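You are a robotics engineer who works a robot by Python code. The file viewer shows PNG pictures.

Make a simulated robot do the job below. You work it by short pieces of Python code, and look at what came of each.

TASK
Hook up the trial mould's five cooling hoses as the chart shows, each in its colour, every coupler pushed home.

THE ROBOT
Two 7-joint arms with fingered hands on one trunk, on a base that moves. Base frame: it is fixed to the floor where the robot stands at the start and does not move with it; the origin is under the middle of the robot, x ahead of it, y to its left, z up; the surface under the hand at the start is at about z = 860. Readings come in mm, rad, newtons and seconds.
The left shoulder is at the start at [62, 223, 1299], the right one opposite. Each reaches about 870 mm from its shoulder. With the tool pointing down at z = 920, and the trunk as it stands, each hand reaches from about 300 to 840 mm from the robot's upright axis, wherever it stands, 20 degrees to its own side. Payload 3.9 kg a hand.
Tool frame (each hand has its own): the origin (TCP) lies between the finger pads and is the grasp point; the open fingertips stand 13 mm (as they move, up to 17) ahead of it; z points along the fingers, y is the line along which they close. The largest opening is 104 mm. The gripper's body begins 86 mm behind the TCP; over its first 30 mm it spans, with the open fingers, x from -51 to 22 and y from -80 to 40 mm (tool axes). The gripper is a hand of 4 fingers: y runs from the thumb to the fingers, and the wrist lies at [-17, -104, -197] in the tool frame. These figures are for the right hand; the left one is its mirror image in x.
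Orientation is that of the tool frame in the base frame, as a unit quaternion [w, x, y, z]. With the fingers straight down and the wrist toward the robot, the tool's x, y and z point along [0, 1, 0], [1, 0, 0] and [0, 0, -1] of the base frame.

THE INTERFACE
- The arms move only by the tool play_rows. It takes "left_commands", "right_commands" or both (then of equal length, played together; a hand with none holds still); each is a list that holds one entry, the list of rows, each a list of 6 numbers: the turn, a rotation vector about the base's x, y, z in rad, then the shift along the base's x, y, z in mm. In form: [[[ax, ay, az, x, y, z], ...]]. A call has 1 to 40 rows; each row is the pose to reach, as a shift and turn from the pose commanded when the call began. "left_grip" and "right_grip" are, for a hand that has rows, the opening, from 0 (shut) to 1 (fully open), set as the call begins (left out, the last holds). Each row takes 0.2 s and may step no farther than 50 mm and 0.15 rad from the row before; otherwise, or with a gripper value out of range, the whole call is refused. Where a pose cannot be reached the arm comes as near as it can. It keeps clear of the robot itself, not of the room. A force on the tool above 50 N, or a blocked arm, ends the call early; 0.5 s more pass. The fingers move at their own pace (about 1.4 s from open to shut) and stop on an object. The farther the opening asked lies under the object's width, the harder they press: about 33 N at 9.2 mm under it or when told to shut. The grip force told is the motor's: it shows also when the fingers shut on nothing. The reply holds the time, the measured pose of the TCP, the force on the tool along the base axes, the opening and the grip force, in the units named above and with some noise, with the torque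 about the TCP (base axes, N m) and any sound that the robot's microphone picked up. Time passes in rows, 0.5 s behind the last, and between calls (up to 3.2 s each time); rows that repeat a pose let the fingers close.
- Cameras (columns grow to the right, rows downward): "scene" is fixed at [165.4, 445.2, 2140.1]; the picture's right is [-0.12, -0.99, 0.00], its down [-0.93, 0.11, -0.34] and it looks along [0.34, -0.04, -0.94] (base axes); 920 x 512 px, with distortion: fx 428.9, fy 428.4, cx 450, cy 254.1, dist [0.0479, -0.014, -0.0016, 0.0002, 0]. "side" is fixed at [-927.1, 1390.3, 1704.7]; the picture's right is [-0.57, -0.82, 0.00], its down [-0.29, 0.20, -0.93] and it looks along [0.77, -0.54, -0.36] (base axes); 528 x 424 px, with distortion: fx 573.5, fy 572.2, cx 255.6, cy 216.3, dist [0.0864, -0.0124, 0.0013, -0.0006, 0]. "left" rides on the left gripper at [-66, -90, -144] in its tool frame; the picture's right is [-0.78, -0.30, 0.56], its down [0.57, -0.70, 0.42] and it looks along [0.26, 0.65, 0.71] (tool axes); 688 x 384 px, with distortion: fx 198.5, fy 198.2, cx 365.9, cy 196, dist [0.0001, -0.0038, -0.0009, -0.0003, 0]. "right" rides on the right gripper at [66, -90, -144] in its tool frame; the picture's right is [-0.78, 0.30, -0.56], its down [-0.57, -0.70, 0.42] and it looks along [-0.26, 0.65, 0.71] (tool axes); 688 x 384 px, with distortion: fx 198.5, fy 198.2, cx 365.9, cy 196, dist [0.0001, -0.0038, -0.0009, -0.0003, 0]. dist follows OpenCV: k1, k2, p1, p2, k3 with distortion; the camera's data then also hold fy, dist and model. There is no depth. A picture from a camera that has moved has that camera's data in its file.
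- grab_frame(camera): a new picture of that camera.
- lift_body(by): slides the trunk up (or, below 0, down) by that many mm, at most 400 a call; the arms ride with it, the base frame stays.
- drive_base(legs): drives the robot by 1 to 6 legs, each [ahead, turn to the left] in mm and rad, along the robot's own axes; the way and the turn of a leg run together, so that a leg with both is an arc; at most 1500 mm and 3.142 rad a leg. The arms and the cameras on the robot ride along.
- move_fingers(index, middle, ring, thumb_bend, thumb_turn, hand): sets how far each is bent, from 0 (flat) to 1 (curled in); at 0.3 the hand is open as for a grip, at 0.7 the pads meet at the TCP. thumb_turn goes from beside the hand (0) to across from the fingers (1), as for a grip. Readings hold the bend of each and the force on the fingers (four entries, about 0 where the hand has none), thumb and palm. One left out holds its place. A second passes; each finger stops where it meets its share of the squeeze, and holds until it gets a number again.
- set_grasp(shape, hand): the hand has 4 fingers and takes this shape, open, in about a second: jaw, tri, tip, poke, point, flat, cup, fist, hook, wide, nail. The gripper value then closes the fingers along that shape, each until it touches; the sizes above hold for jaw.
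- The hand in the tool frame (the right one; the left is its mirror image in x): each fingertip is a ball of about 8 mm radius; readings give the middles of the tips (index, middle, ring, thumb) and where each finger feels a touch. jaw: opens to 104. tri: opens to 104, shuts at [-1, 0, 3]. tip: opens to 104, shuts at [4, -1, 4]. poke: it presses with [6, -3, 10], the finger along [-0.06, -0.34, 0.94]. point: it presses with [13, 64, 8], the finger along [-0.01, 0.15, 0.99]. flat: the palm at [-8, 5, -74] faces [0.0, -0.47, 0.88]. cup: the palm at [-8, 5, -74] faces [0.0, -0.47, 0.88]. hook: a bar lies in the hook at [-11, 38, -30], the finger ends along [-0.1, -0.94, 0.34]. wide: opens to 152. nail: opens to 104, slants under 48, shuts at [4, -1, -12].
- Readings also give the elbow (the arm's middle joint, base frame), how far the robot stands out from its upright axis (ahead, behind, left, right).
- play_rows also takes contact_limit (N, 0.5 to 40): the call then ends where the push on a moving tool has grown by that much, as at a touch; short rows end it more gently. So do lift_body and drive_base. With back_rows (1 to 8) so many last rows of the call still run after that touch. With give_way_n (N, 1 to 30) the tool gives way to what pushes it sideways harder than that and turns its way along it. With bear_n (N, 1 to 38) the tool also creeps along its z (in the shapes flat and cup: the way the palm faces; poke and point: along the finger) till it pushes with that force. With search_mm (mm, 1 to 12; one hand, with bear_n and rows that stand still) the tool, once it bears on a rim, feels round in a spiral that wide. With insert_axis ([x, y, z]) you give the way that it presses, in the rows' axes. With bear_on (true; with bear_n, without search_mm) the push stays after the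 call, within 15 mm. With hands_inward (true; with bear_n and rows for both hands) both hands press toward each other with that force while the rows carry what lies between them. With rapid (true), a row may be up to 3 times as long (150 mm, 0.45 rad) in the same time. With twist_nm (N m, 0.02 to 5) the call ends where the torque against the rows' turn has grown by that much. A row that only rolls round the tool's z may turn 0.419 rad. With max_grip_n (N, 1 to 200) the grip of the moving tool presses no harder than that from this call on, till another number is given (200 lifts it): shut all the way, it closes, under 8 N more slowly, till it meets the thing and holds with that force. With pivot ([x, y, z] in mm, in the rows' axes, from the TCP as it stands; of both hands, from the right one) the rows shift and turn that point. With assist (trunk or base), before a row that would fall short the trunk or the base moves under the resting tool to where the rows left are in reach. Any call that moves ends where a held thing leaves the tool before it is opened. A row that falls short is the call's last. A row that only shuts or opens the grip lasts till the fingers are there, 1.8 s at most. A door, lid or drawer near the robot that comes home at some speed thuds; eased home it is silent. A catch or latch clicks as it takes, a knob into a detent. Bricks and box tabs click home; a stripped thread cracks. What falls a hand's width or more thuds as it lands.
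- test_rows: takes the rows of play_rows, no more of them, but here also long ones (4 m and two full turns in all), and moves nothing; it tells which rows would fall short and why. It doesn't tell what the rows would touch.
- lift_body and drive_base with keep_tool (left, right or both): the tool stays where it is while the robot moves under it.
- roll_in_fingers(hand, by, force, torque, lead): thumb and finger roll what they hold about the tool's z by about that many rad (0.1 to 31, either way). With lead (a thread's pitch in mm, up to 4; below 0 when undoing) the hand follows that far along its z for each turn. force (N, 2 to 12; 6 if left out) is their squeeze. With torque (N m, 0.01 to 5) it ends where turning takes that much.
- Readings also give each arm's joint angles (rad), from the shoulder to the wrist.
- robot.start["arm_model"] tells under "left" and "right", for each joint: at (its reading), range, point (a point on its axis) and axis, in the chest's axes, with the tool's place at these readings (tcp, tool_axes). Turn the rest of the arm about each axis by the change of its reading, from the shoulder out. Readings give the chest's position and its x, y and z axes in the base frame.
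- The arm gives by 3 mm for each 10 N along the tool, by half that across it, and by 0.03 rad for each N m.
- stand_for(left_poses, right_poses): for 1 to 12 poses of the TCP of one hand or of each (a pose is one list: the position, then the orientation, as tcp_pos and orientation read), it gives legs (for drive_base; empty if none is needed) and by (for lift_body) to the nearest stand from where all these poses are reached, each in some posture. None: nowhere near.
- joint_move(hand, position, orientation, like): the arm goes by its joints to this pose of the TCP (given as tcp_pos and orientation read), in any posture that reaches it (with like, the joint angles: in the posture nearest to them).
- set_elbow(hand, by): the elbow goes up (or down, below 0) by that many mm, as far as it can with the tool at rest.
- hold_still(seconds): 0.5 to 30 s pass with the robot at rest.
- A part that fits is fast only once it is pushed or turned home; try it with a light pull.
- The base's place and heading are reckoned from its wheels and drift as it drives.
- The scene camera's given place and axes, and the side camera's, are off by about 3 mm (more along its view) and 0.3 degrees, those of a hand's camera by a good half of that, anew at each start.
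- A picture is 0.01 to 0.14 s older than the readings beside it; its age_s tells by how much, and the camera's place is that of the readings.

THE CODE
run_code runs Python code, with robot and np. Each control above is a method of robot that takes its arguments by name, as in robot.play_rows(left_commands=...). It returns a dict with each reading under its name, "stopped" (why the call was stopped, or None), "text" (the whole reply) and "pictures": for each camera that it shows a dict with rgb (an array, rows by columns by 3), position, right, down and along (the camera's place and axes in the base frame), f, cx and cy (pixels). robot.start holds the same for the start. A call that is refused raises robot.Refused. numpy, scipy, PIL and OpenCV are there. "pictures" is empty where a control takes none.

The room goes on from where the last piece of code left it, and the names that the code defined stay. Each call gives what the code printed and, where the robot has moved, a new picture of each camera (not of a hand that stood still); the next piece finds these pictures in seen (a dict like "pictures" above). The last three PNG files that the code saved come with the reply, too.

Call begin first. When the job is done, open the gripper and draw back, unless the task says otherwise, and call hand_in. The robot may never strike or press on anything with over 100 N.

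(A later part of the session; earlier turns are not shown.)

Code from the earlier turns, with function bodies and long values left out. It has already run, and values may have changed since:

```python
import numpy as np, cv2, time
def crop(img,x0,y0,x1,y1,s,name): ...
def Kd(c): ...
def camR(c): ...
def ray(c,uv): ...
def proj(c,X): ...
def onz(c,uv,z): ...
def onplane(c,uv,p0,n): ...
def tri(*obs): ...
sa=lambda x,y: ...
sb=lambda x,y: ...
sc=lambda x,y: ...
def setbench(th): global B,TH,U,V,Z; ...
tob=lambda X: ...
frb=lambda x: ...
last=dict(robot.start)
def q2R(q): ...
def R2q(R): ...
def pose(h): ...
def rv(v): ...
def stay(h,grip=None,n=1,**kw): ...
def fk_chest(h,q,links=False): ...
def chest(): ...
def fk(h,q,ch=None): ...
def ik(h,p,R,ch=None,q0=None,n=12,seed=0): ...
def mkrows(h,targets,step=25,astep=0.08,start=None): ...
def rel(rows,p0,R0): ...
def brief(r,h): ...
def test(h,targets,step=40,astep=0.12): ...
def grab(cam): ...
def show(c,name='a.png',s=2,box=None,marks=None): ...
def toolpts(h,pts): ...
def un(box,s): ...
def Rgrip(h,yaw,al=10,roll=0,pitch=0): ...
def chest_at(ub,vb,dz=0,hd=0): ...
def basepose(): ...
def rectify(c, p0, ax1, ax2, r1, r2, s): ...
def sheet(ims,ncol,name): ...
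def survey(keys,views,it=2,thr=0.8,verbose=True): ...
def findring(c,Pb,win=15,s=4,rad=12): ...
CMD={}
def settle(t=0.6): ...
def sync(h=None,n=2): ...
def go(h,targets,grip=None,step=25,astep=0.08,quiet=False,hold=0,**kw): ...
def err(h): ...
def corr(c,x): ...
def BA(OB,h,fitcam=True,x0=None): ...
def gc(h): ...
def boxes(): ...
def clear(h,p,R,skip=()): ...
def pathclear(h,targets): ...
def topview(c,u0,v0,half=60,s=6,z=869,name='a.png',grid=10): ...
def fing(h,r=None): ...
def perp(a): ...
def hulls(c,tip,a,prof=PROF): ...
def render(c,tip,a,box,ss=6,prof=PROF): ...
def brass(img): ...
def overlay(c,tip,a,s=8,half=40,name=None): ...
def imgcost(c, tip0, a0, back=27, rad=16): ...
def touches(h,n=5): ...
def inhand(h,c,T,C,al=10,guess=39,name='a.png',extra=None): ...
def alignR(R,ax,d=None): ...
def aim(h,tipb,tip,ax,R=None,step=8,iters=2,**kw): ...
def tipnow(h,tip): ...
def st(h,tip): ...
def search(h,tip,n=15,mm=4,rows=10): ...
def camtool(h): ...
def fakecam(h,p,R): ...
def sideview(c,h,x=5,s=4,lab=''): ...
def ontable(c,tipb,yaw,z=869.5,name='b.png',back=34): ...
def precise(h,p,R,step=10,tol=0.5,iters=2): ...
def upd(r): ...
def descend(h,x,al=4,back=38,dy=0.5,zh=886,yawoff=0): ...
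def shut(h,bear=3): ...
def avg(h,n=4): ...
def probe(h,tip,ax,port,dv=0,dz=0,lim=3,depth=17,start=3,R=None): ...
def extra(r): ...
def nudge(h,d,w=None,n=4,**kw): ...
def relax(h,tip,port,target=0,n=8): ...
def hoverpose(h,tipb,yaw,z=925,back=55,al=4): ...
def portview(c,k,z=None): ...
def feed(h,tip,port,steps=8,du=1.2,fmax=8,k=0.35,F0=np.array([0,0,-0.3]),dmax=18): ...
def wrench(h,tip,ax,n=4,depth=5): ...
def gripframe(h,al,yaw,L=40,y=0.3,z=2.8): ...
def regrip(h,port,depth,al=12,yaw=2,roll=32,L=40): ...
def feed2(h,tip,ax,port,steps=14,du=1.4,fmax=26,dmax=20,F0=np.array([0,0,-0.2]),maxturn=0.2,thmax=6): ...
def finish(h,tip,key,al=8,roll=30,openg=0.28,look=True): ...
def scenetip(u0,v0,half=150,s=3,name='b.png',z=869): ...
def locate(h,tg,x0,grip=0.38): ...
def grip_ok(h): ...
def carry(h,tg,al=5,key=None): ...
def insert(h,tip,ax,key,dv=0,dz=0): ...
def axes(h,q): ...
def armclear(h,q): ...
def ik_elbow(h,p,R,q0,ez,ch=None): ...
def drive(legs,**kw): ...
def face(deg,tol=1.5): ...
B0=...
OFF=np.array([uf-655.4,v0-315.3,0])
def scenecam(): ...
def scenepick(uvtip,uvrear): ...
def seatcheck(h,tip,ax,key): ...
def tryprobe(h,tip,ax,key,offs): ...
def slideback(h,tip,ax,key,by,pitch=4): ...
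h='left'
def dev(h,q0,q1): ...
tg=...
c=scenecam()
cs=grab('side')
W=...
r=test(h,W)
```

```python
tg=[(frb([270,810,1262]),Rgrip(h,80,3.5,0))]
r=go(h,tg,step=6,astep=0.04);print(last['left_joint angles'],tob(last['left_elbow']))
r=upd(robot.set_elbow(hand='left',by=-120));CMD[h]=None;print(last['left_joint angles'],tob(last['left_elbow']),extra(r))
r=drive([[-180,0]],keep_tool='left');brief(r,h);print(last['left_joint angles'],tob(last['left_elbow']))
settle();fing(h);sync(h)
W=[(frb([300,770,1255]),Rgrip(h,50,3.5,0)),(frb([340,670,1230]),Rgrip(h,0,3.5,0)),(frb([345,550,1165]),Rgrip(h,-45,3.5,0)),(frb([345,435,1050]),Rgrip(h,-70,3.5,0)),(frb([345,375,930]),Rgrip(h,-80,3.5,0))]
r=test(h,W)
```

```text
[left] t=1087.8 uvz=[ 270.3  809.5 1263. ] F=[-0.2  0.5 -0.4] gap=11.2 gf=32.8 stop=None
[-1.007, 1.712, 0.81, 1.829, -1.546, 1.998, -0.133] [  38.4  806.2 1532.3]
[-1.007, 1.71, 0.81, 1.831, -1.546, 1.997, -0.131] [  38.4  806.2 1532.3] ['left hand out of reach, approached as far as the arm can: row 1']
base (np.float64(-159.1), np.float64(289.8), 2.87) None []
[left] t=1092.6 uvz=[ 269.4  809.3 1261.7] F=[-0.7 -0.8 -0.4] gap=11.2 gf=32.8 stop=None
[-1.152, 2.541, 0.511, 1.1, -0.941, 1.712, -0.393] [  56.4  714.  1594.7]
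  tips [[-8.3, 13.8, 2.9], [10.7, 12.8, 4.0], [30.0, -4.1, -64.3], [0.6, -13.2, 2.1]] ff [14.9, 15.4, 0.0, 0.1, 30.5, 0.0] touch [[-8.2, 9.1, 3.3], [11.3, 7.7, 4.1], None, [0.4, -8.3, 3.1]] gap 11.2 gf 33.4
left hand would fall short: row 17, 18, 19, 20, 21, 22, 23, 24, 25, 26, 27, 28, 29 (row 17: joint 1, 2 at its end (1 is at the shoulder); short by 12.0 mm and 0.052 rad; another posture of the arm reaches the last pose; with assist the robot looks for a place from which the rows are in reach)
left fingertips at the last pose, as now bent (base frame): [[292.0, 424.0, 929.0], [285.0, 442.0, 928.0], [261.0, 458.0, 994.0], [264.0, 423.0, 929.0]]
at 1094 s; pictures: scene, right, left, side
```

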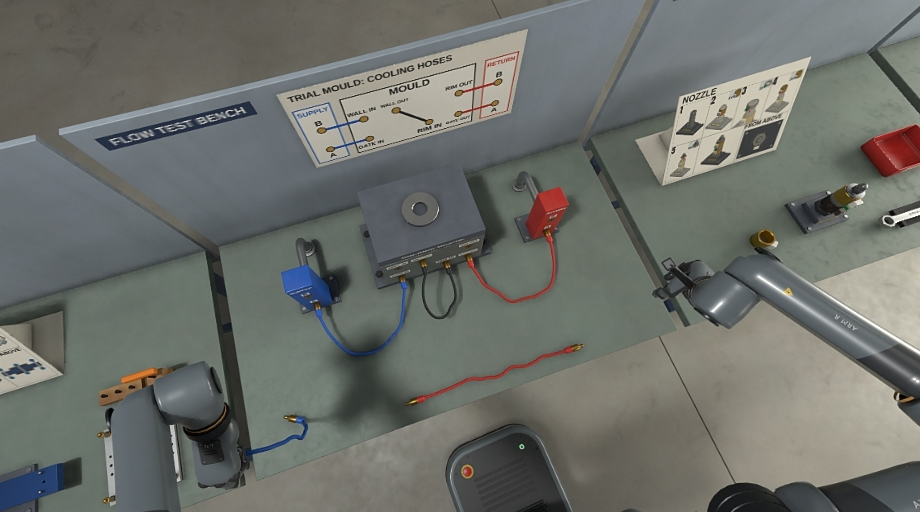

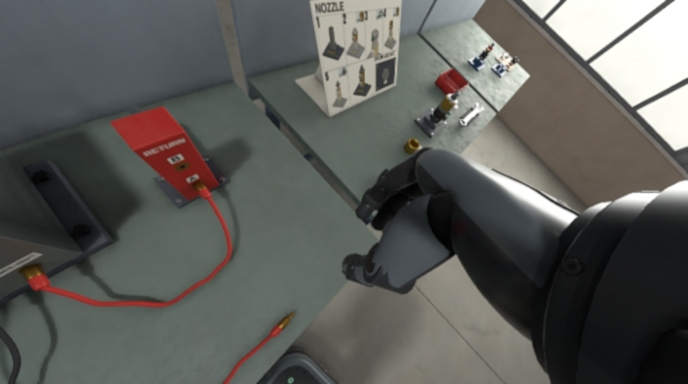

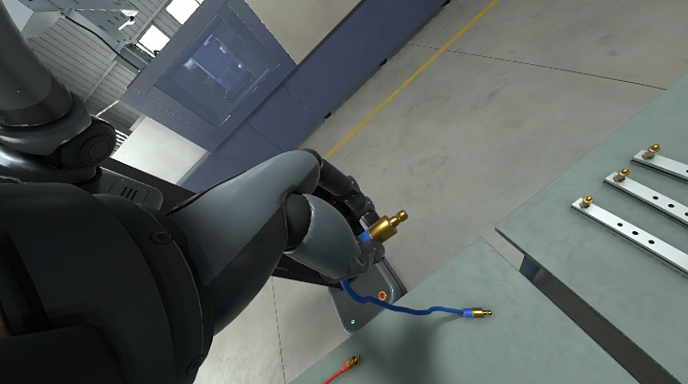

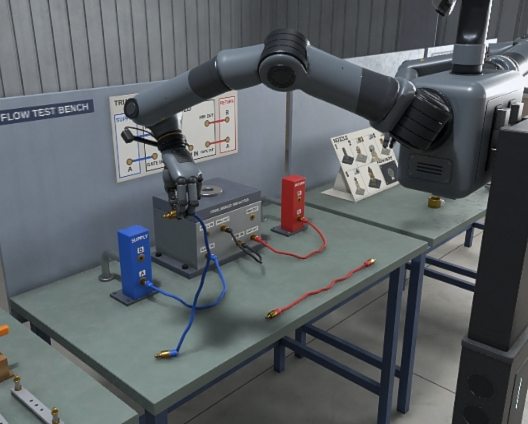

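```python
tg=[(frb([290,800,1268]),Rgrip(h,10,3.5,0)),(frb([310,770,1268]),Rgrip(h,-55,3.5,0))]
r=test(h,tg)
if 'every row' in r['text']:
    r=go(h,tg,step=6,astep=0.05);print(last['left_joint angles'],tob(last['left_elbow']))
    settle();fing(h)
    q0=np.array(last['left_joint angles']);p0,R0=pose(h)
    for ez in (1560,1520,1480,1440):
        e,m,q1=ik_elbow(h,p0,R0,np.r_[0.9,1.6,q0[2]+q0[0]-0.9,q0[3:]],ez);print(ez,round(e,1),round(m,2),q1.round(2),tob(fk(h,q1)[2][3]).round(),dev(h,q0,q1))
```

```text
every row is in reach
left fingertips at the last pose, as now bent (base frame): [[191.0, 815.0, 1267.0], [177.0, 827.0, 1266.0], [148.0, 832.0, 1332.0], [166.0, 801.0, 1267.0]]
[left] t=1104.7 uvz=[ 311.7  769.4 1269.1] F=[-0.1 -0.3 -0.8] gap=11.2 gf=33.0 stop=None
[-0.574, 1.702, 0.522, 1.854, -1.888, 1.007, -2.225] [-124.9  802.2 1509.4]
  tips [[-7.2, 15.0, 2.9], [10.7, 12.8, 4.0], [30.0, -4.1, -64.3], [0.6, -13.2, 2.1]] ff [15.3, 14.3, 0.1, 0.0, 30.0, 0.1] touch [[-7.6, 9.5, 3.3], [11.4, 8.2, 2.6], None, [-0.4, -7.9, 3.5]] gap 11.2 gf 33.3
1560 0.0 0.53 [ 1.7  2.  -1.9  1.9 -1.9  0.9 -2.2] [-114.  791. 1560.] (array([ 311.,  731., 1255.]), array([ 340.,  772., 1274.]), 9)
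1520 0.0 0.0 [ 2.5  2.1 -2.6  1.9 -2.   1.  -2.2] [-123.  795. 1521.] (array([ 309.,  743., 1263.]), array([ 345.,  813., 1307.]), 13)
1480 1.1 0.0 [ 2.5  2.2 -2.6  1.9 -2.   1.  -2.2] [-125.  795. 1518.] (array([ 308.,  744., 1264.]), array([ 344.,  816., 1309.]), 13)
1440 2.2 0.0 [ 2.5  2.2 -2.6  1.9 -2.   1.  -2.2] [-127.  795. 1515.] (array([ 306.,  744., 1264.]), array([ 344.,  819., 1312.]), 14)
at 1106 s; pictures: scene, left, side
```

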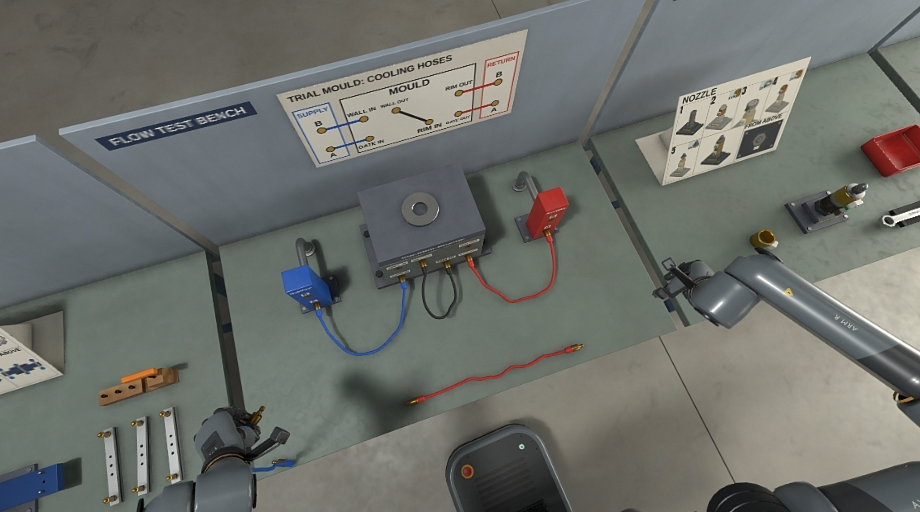

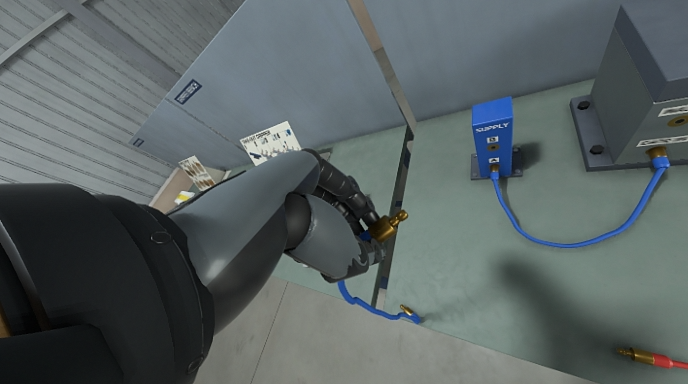

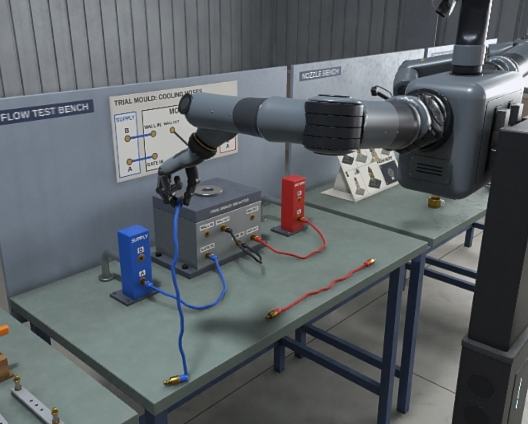

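```python
r=upd(robot.set_elbow(hand='left',by=-150));CMD[h]=None;print(last['left_joint angles'],tob(last['left_elbow']),extra(r))
sync(h);fing(h)
W=[(frb([370,690,1245]),Rgrip(h,-65,3.5,0)),(frb([365,570,1160]),Rgrip(h,-75,3.5,0)),(frb([355,460,1050]),Rgrip(h,-85,3.5,0)),(frb([345,400,930]),Rgrip(h,-90,3.5,0))]
r=test(h,W)
c=avg(h,2);topview(c,330,750,half=200,s=2,z=869,name='a.png',grid=50)
```

```text
[-0.148, 1.19, 0.429, 1.913, -2.211, 1.395, -2.464] [-115.4  788.3 1368.9] []
  tips [[-7.2, 15.0, 2.9], [10.7, 12.8, 4.0], [30.0, -4.1, -64.3], [0.6, -13.2, 2.1]] ff [15.5, 14.3, 0.0, 0.0, 30.0, 0.0] touch [[-8.2, 9.7, 2.4], [10.9, 7.8, 3.0], None, [0.3, -7.6, 2.6]] gap 11.2 gf 33.5
every row is in reach
left fingertips at the last pose, as now bent (base frame): [[287.0, 447.0, 928.0], [282.0, 465.0, 927.0], [261.0, 485.0, 993.0], [258.0, 450.0, 929.0]]
at 1108 s; pictures: scene, side, a.png
```

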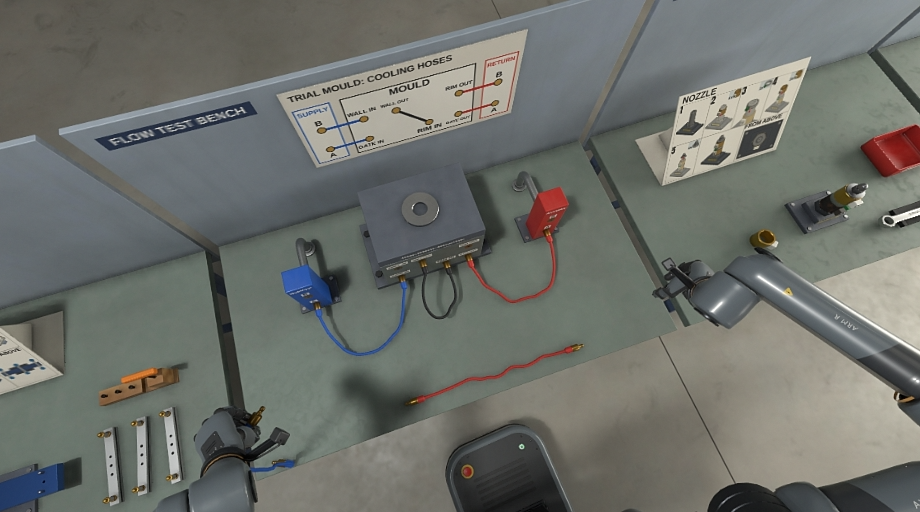

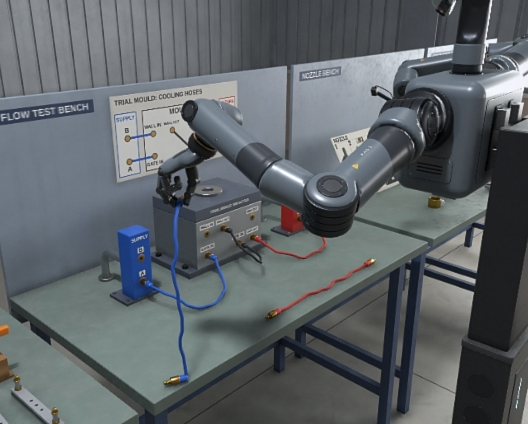

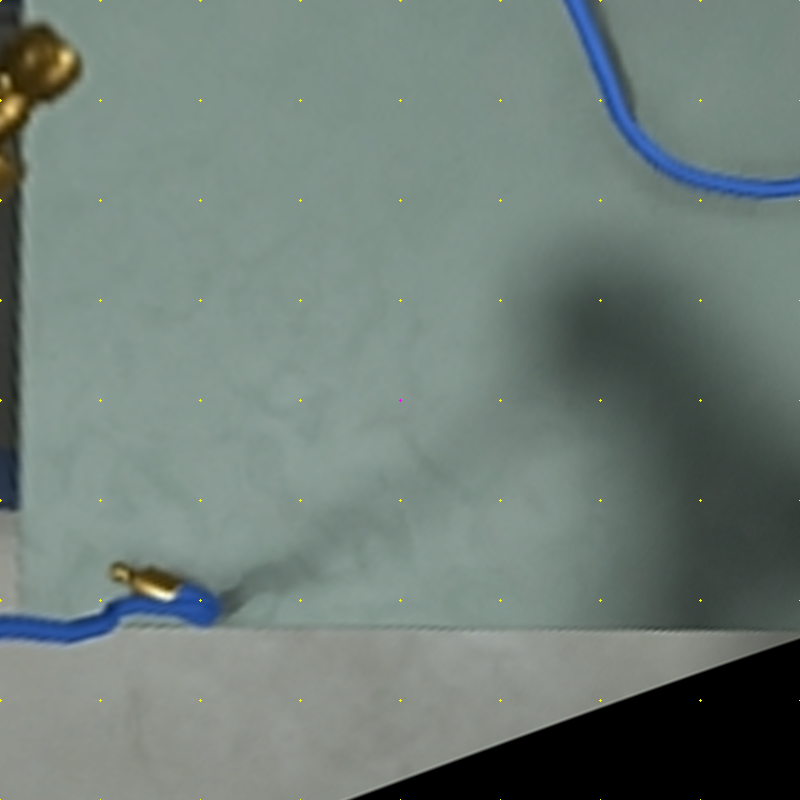

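```python
r=go(h,W[:2],step=7,astep=0.04);print(last['left_joint angles'],tob(last['left_elbow']))
settle(1);fing(h)
c=scenecam();topview(c,420,620,half=330,s=1.6,z=869,name='b.png',grid=100)
```

```text
[left] t=1115.9 uvz=[ 363.4  569.  1160. ] F=[-0.1  0.7 -0.8] gap=11.2 gf=33.2 stop=None
[0.201, 0.963, -0.192, 1.983, -2.498, 1.306, -2.382] [ -36.2  749.9 1306.1]
  tips [[-7.2, 15.0, 2.9], [10.7, 12.8, 4.0], [30.0, -4.1, -64.3], [0.6, -13.2, 2.1]] ff [15.5, 14.0, 0.0, 0.0, 30.0, 0.1] touch [[-8.2, 9.9, 3.2], [10.8, 7.2, 2.8], None, [-0.4, -7.5, 3.1]] gap 11.2 gf 32.8
at 1118 s; pictures: scene, left, side, b.png
```

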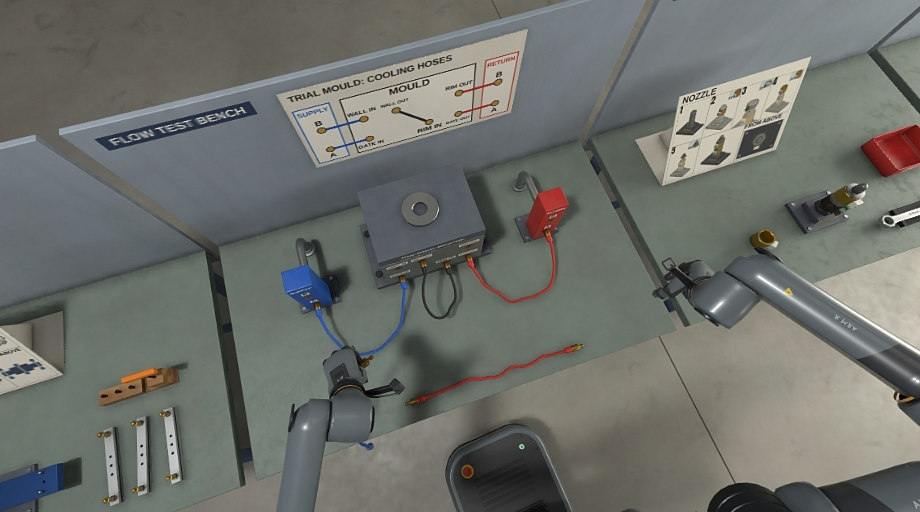

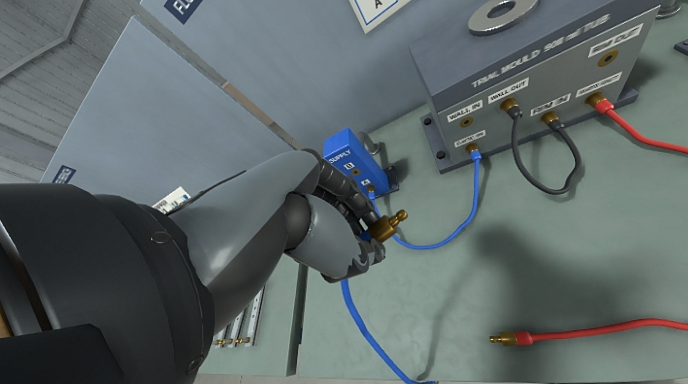

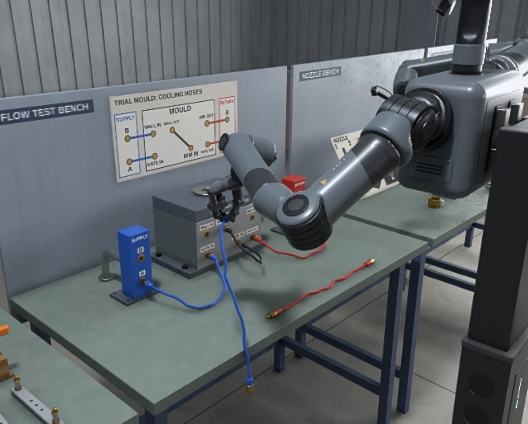

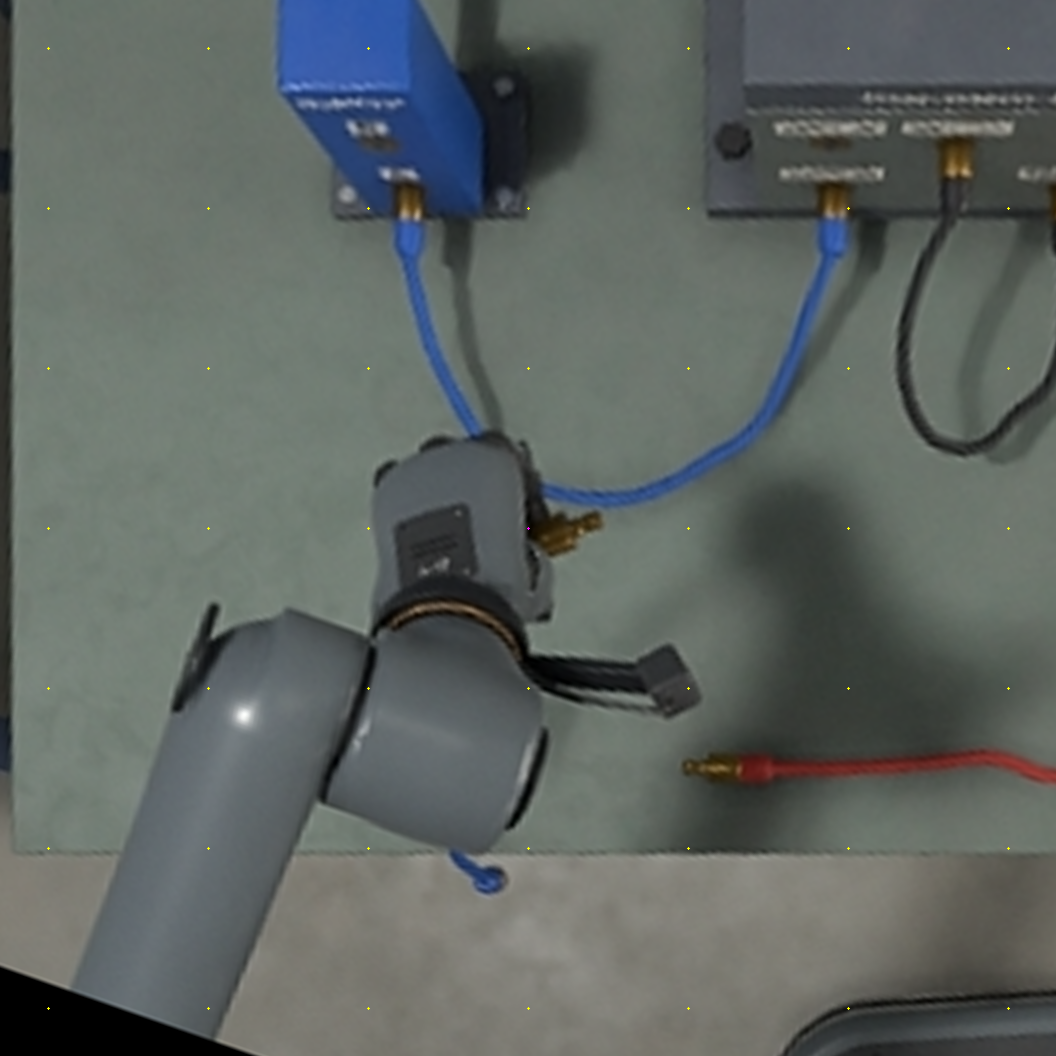

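```python
sync(h)
tg=[(frb([345,580,1280]),Rgrip(h,-65,3.5,0)),(frb([350,600,1385]),Rgrip(h,-60,3.5,0)),(frb([371,717,1385]),Rgrip(h,-55,3.5,0))]
r=test(h,tg)
if 'every row' in r['text']:
    r=go(h,tg,step=6,astep=0.04);print(last['left_joint angles'],tob(last['left_elbow']))
settle(4);fing(h);print(tob(last['left_mean force']))
c=avg(h,1);topview(c,330,750,half=200,s=2,z=880,name='a.png',grid=50)
cs=grab('side'); show(cs,'c.png',s=3,box=(30,60,330,420))
```

```text
every row is in reach
left fingertips at the last pose, as now bent (base frame): [[260.0, 775.0, 1383.0], [246.0, 787.0, 1382.0], [218.0, 791.0, 1449.0], [235.0, 761.0, 1383.0]]
[left] t=1133.9 uvz=[ 371.2  717.5 1384.7] F=[-0.1  0.8 -1.5] gap=11.2 gf=33.2 stop=None
[0.429, 1.37, 0.077, 1.773, -2.101, 1.6, -2.353] [ -24.   794.6 1438.5]
  tips [[-7.2, 15.0, 2.9], [10.7, 12.8, 4.0], [30.0, -4.1, -64.3], [0.6, -13.2, 2.1]] ff [15.6, 14.2, 0.0, 0.1, 30.1, 0.1] touch [[-8.0, 9.6, 2.9], [11.2, 8.2, 3.5], None, [-0.1, -7.5, 2.9]] gap 11.2 gf 32.8
[ 0.1 -0.1 -0.9]
at 1139 s; pictures: scene, left, side, a.png, c.png
```

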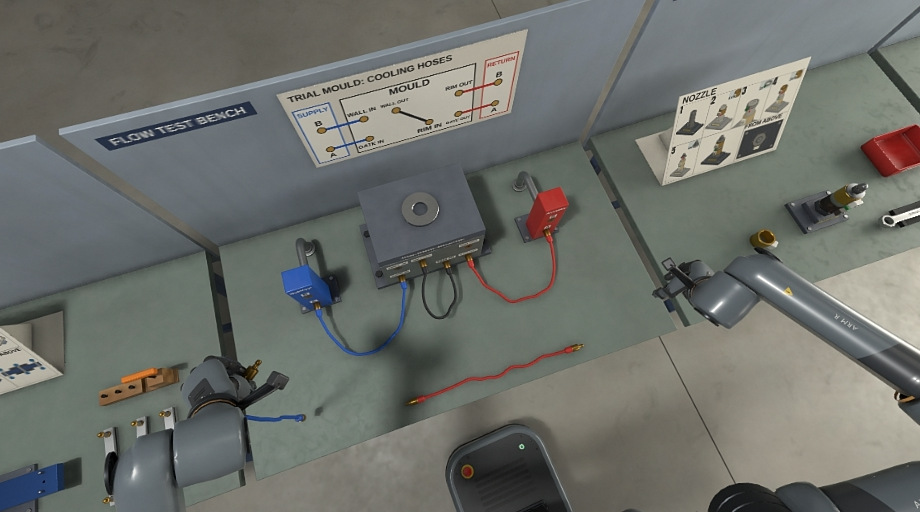

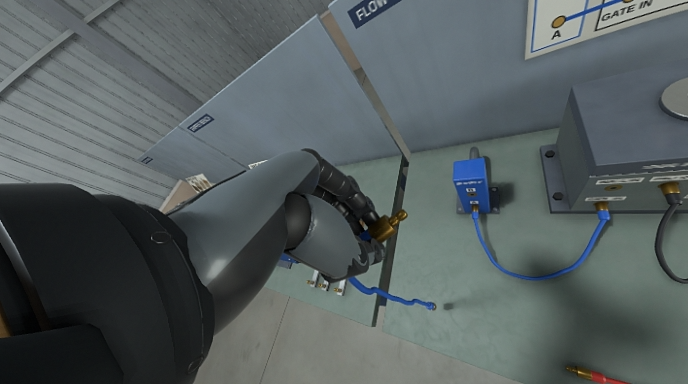

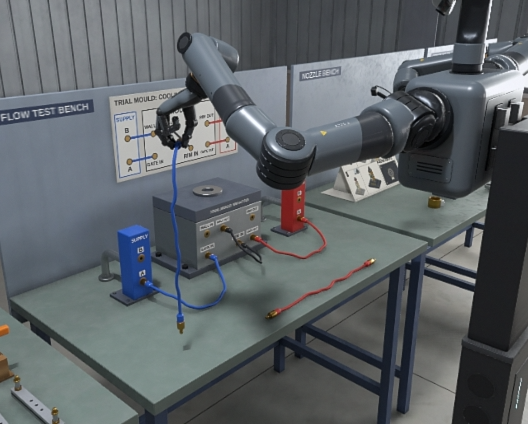

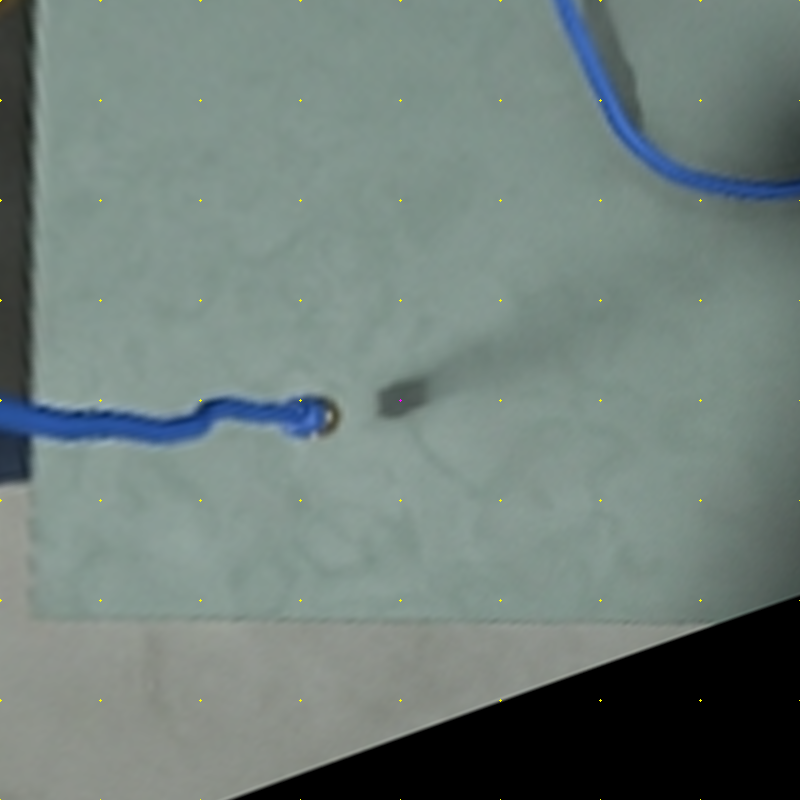

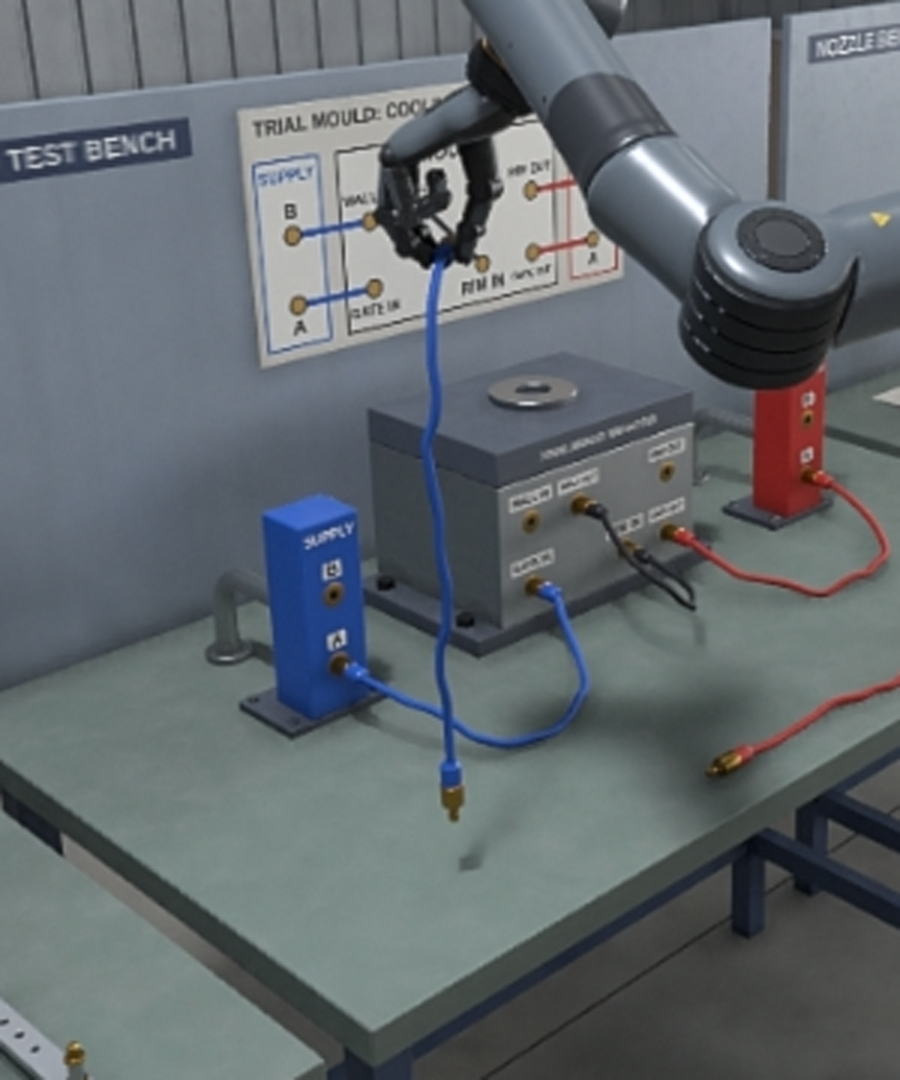

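```python
def sidecam():
    c=dict(grab('side'));c['position']=B@(B0.T@c['position']+OFF);R=B@B0.T@camR(c);c['right'],c['down'],c['along']=R.T;return c
cs=sidecam()
for z in (880,900,910,920,930): print(z,tob(onz(cs,(181.3,333.3),z)))
print(tob(onz(c,proj(c,frb([323,787,880])),910)))
```

```text
880 [369.5 745.1 880. ]
900 [344.5 764.8 900. ]
910 [331.9 774.6 910. ]
920 [319.4 784.5 920. ]
930 [306.9 794.4 930. ]
[323.4 779.4 910. ]
at 1139 s; pictures: none, as the robot has not moved
```

```python
sync(h)
dd=np.array([0.574,-0.819,0]);H0=np.array([349,750,0.])
R55=Rgrip(h,-55,3.5,0)
L=[(frb(H0+dd*s+[0,0,z]),R55) for s,z in [(0,1360),(0,1333),(60,1305),(130,1262),(230,1215)]]+[(frb([515,510,1150]),Rgrip(h,-45,3.5,5)),(frb([515,450,1060]),Rgrip(h,-35,3.5,10))]
r=test(h,L);m=pathclear(h,L)
if 'every row' in r['text'] and m>15:
    go(h,L[:2],step=4,quiet=True);settle(1.5)
    r=go(h,L[2:],step=6,astep=0.04);print(last['left_joint angles'],tob(last['left_elbow']))
settle(1.5);fing(h);print(tob(last['left_mean force']))
c=scenecam();topview(c,420,620,half=330,s=1.6,z=869,name='b.png',grid=100)
cs=grab('side'); show(cs,'c.png',s=3,box=(30,120,330,420))
```

```text
every row is in reach
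left fingertips at the last pose, as now bent (base frame): [[444.0, 540.0, 1055.0], [426.0, 546.0, 1055.0], [403.0, 551.0, 1123.0], [425.0, 519.0, 1061.0]]
min clearance ((52.0, 'pipI', 'mould'), [515.0, 450.0, 1060.0])
[left] t=1163.3 uvz=[ 514.   451.2 1060.9] F=[ 0.2  1.2 -1.4] gap=11.2 gf=33.0 stop=None
[1.026, 0.466, -0.922, 0.904, -2.527, 1.361, -1.597] [ 166.9  591.9 1350.8]
  tips [[-7.2, 15.0, 2.9], [10.7, 12.8, 4.0], [30.0, -4.1, -64.3], [0.6, -13.2, 2.1]] ff [15.6, 14.4, 0.0, 0.0, 30.0, 0.0] touch [[-8.4, 9.8, 2.9], [11.2, 7.0, 3.1], None, [0.5, -7.6, 4.0]] gap 11.2 gf 33.3
[ 0.2  0.2 -0.6]
at 1165 s; pictures: scene, left, side, b.png, c.png
```

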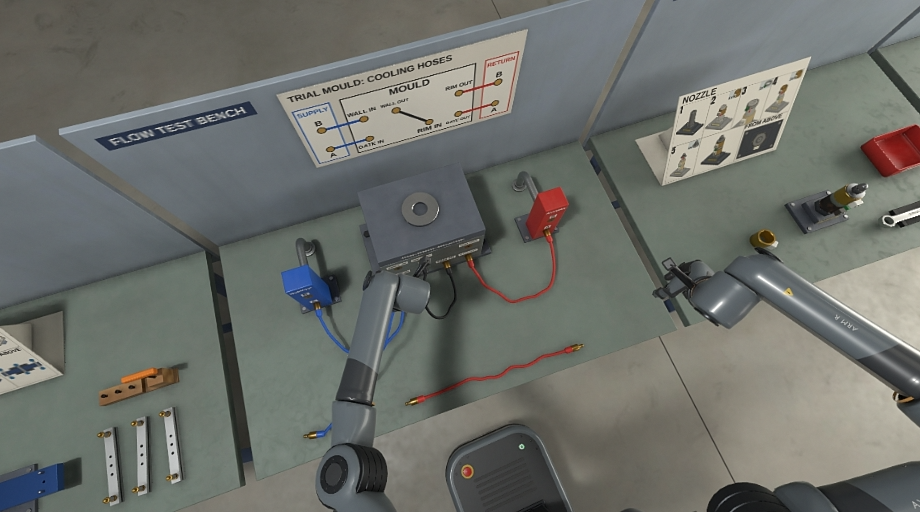

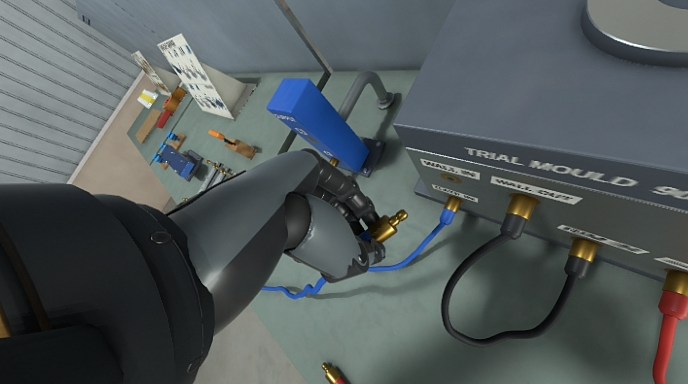

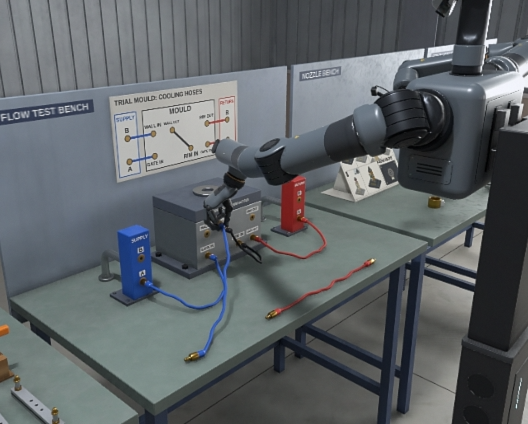

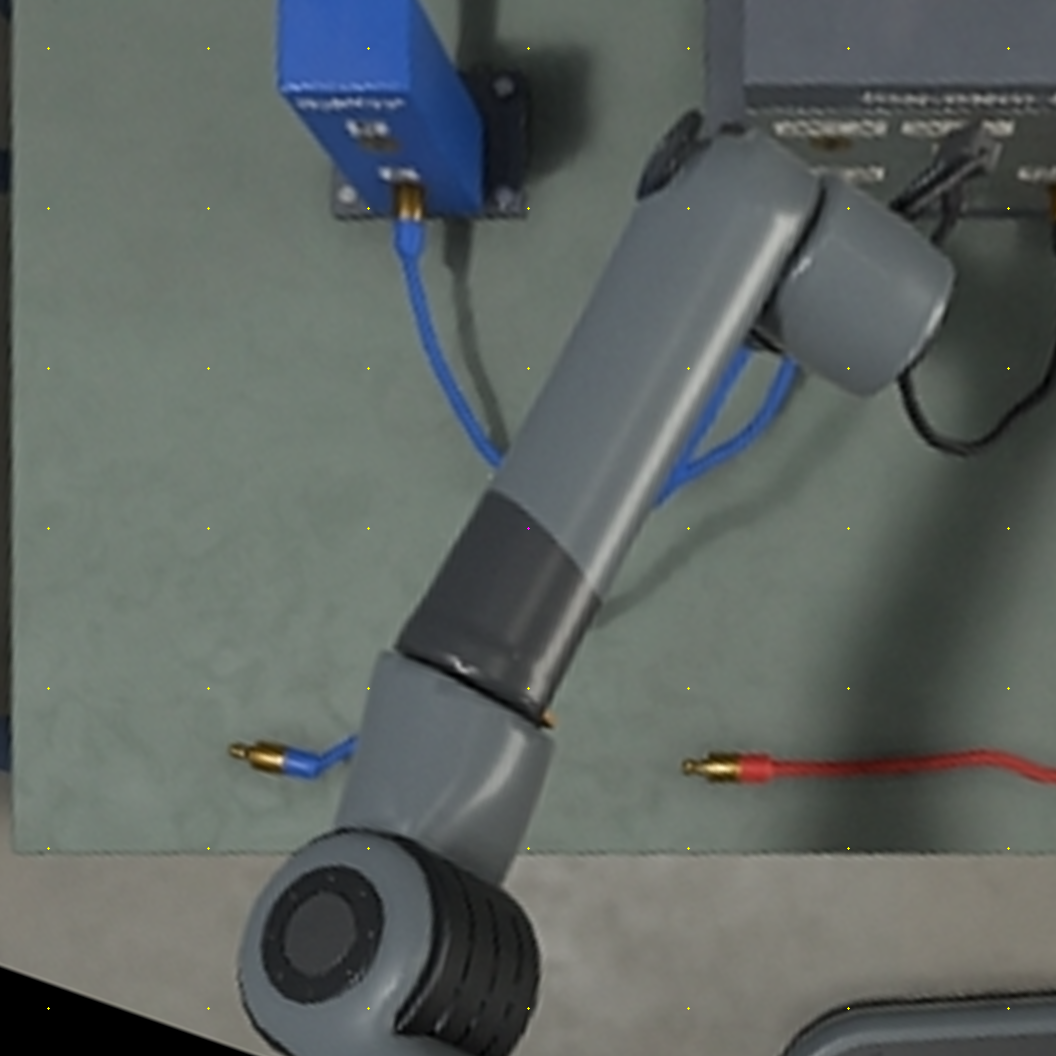

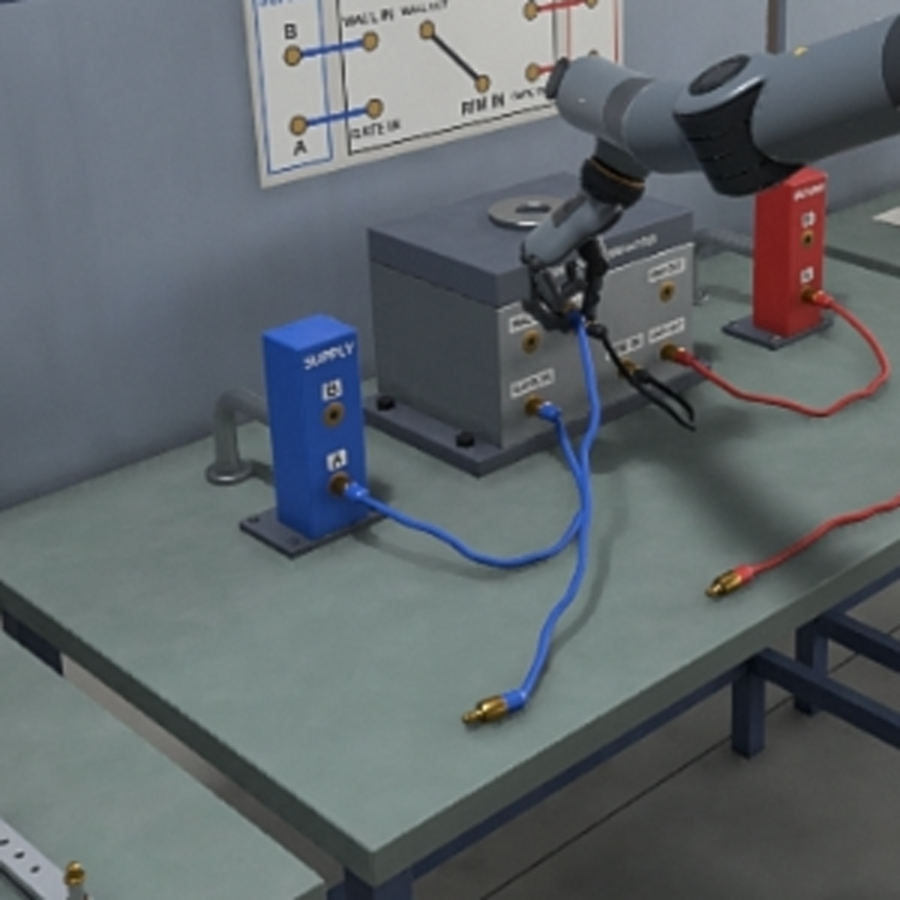

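```python
tg=[(frb([510,435,1000]),Rgrip(h,-20,3.5,25))]
r=test(h,tg);m=pathclear(h,tg)
if 'every row' in r['text'] and m>15:
    r=go(h,tg,step=5,astep=0.04)
    r=upd(robot.lift_body(by=-150,keep_tool='left'));CMD['left']=CMD['right']=None;brief(r,h);print(last['left_joint angles'],last['chest position'])
    r=drive([[160,0]],keep_tool='left');brief(r,h);print(last['left_joint angles'],tob(last['left_elbow']))
settle(1.0);fing(h);print(tob(last['left_mean force']))
c=scenecam();topview(c,420,620,half=330,s=1.6,z=869,name='b.png',grid=100)
cs=grab('side'); show(cs,'c.png',s=3,box=(30,120,330,420))
```

```text
every row is in reach
left fingertips at the last pose, as now bent (base frame): [[440.0, 525.0, 991.0], [420.0, 526.0, 991.0], [400.0, 543.0, 1058.0], [427.0, 502.0, 1003.0]]
min clearance ((53.3, 'pipI', 'mould'), [515.0, 449.0, 1054.0])
[left] t=1168.1 uvz=[ 510.   435.3 1000.2] F=[-1.  -0.1 -0.9] gap=11.2 gf=33.0 stop=None
[left] t=1171.1 uvz=[ 509.4  435.  1003.4] F=[ 0.1 -0.  -0.1] gap=11.2 gf=32.9 stop=None
[1.091, 0.51, -0.749, 0.918, -2.327, 1.595, -1.487] [-206.8, 259.1, 1316.2]
base (np.float64(1.3), np.float64(300.6), 2.92) None []
[left] t=1174.8 uvz=[ 509.9  433.5 1000.2] F=[ 0.2  0.5 -0.1] gap=11.9 gf=32.9 stop=None
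[0.773, 0.798, -0.737, 1.719, -2.243, 1.782, -1.138] [ 265.3  698.9 1188.7]
  tips [[-7.2, 15.0, 2.9], [10.7, 12.8, 4.0], [30.0, -4.1, -64.3], [0.6, -13.2, 2.1]] ff [14.8, 14.7, 0.1, 0.1, 29.7, 0.0] touch [[-7.5, 10.3, 2.9], [10.9, 8.3, 3.3], None, [0.3, -7.5, 3.6]] gap 11.9 gf 33.2
[-0.   0.  -0.5]
at 1176 s; pictures: scene, right, left, side, b.png, c.png
```

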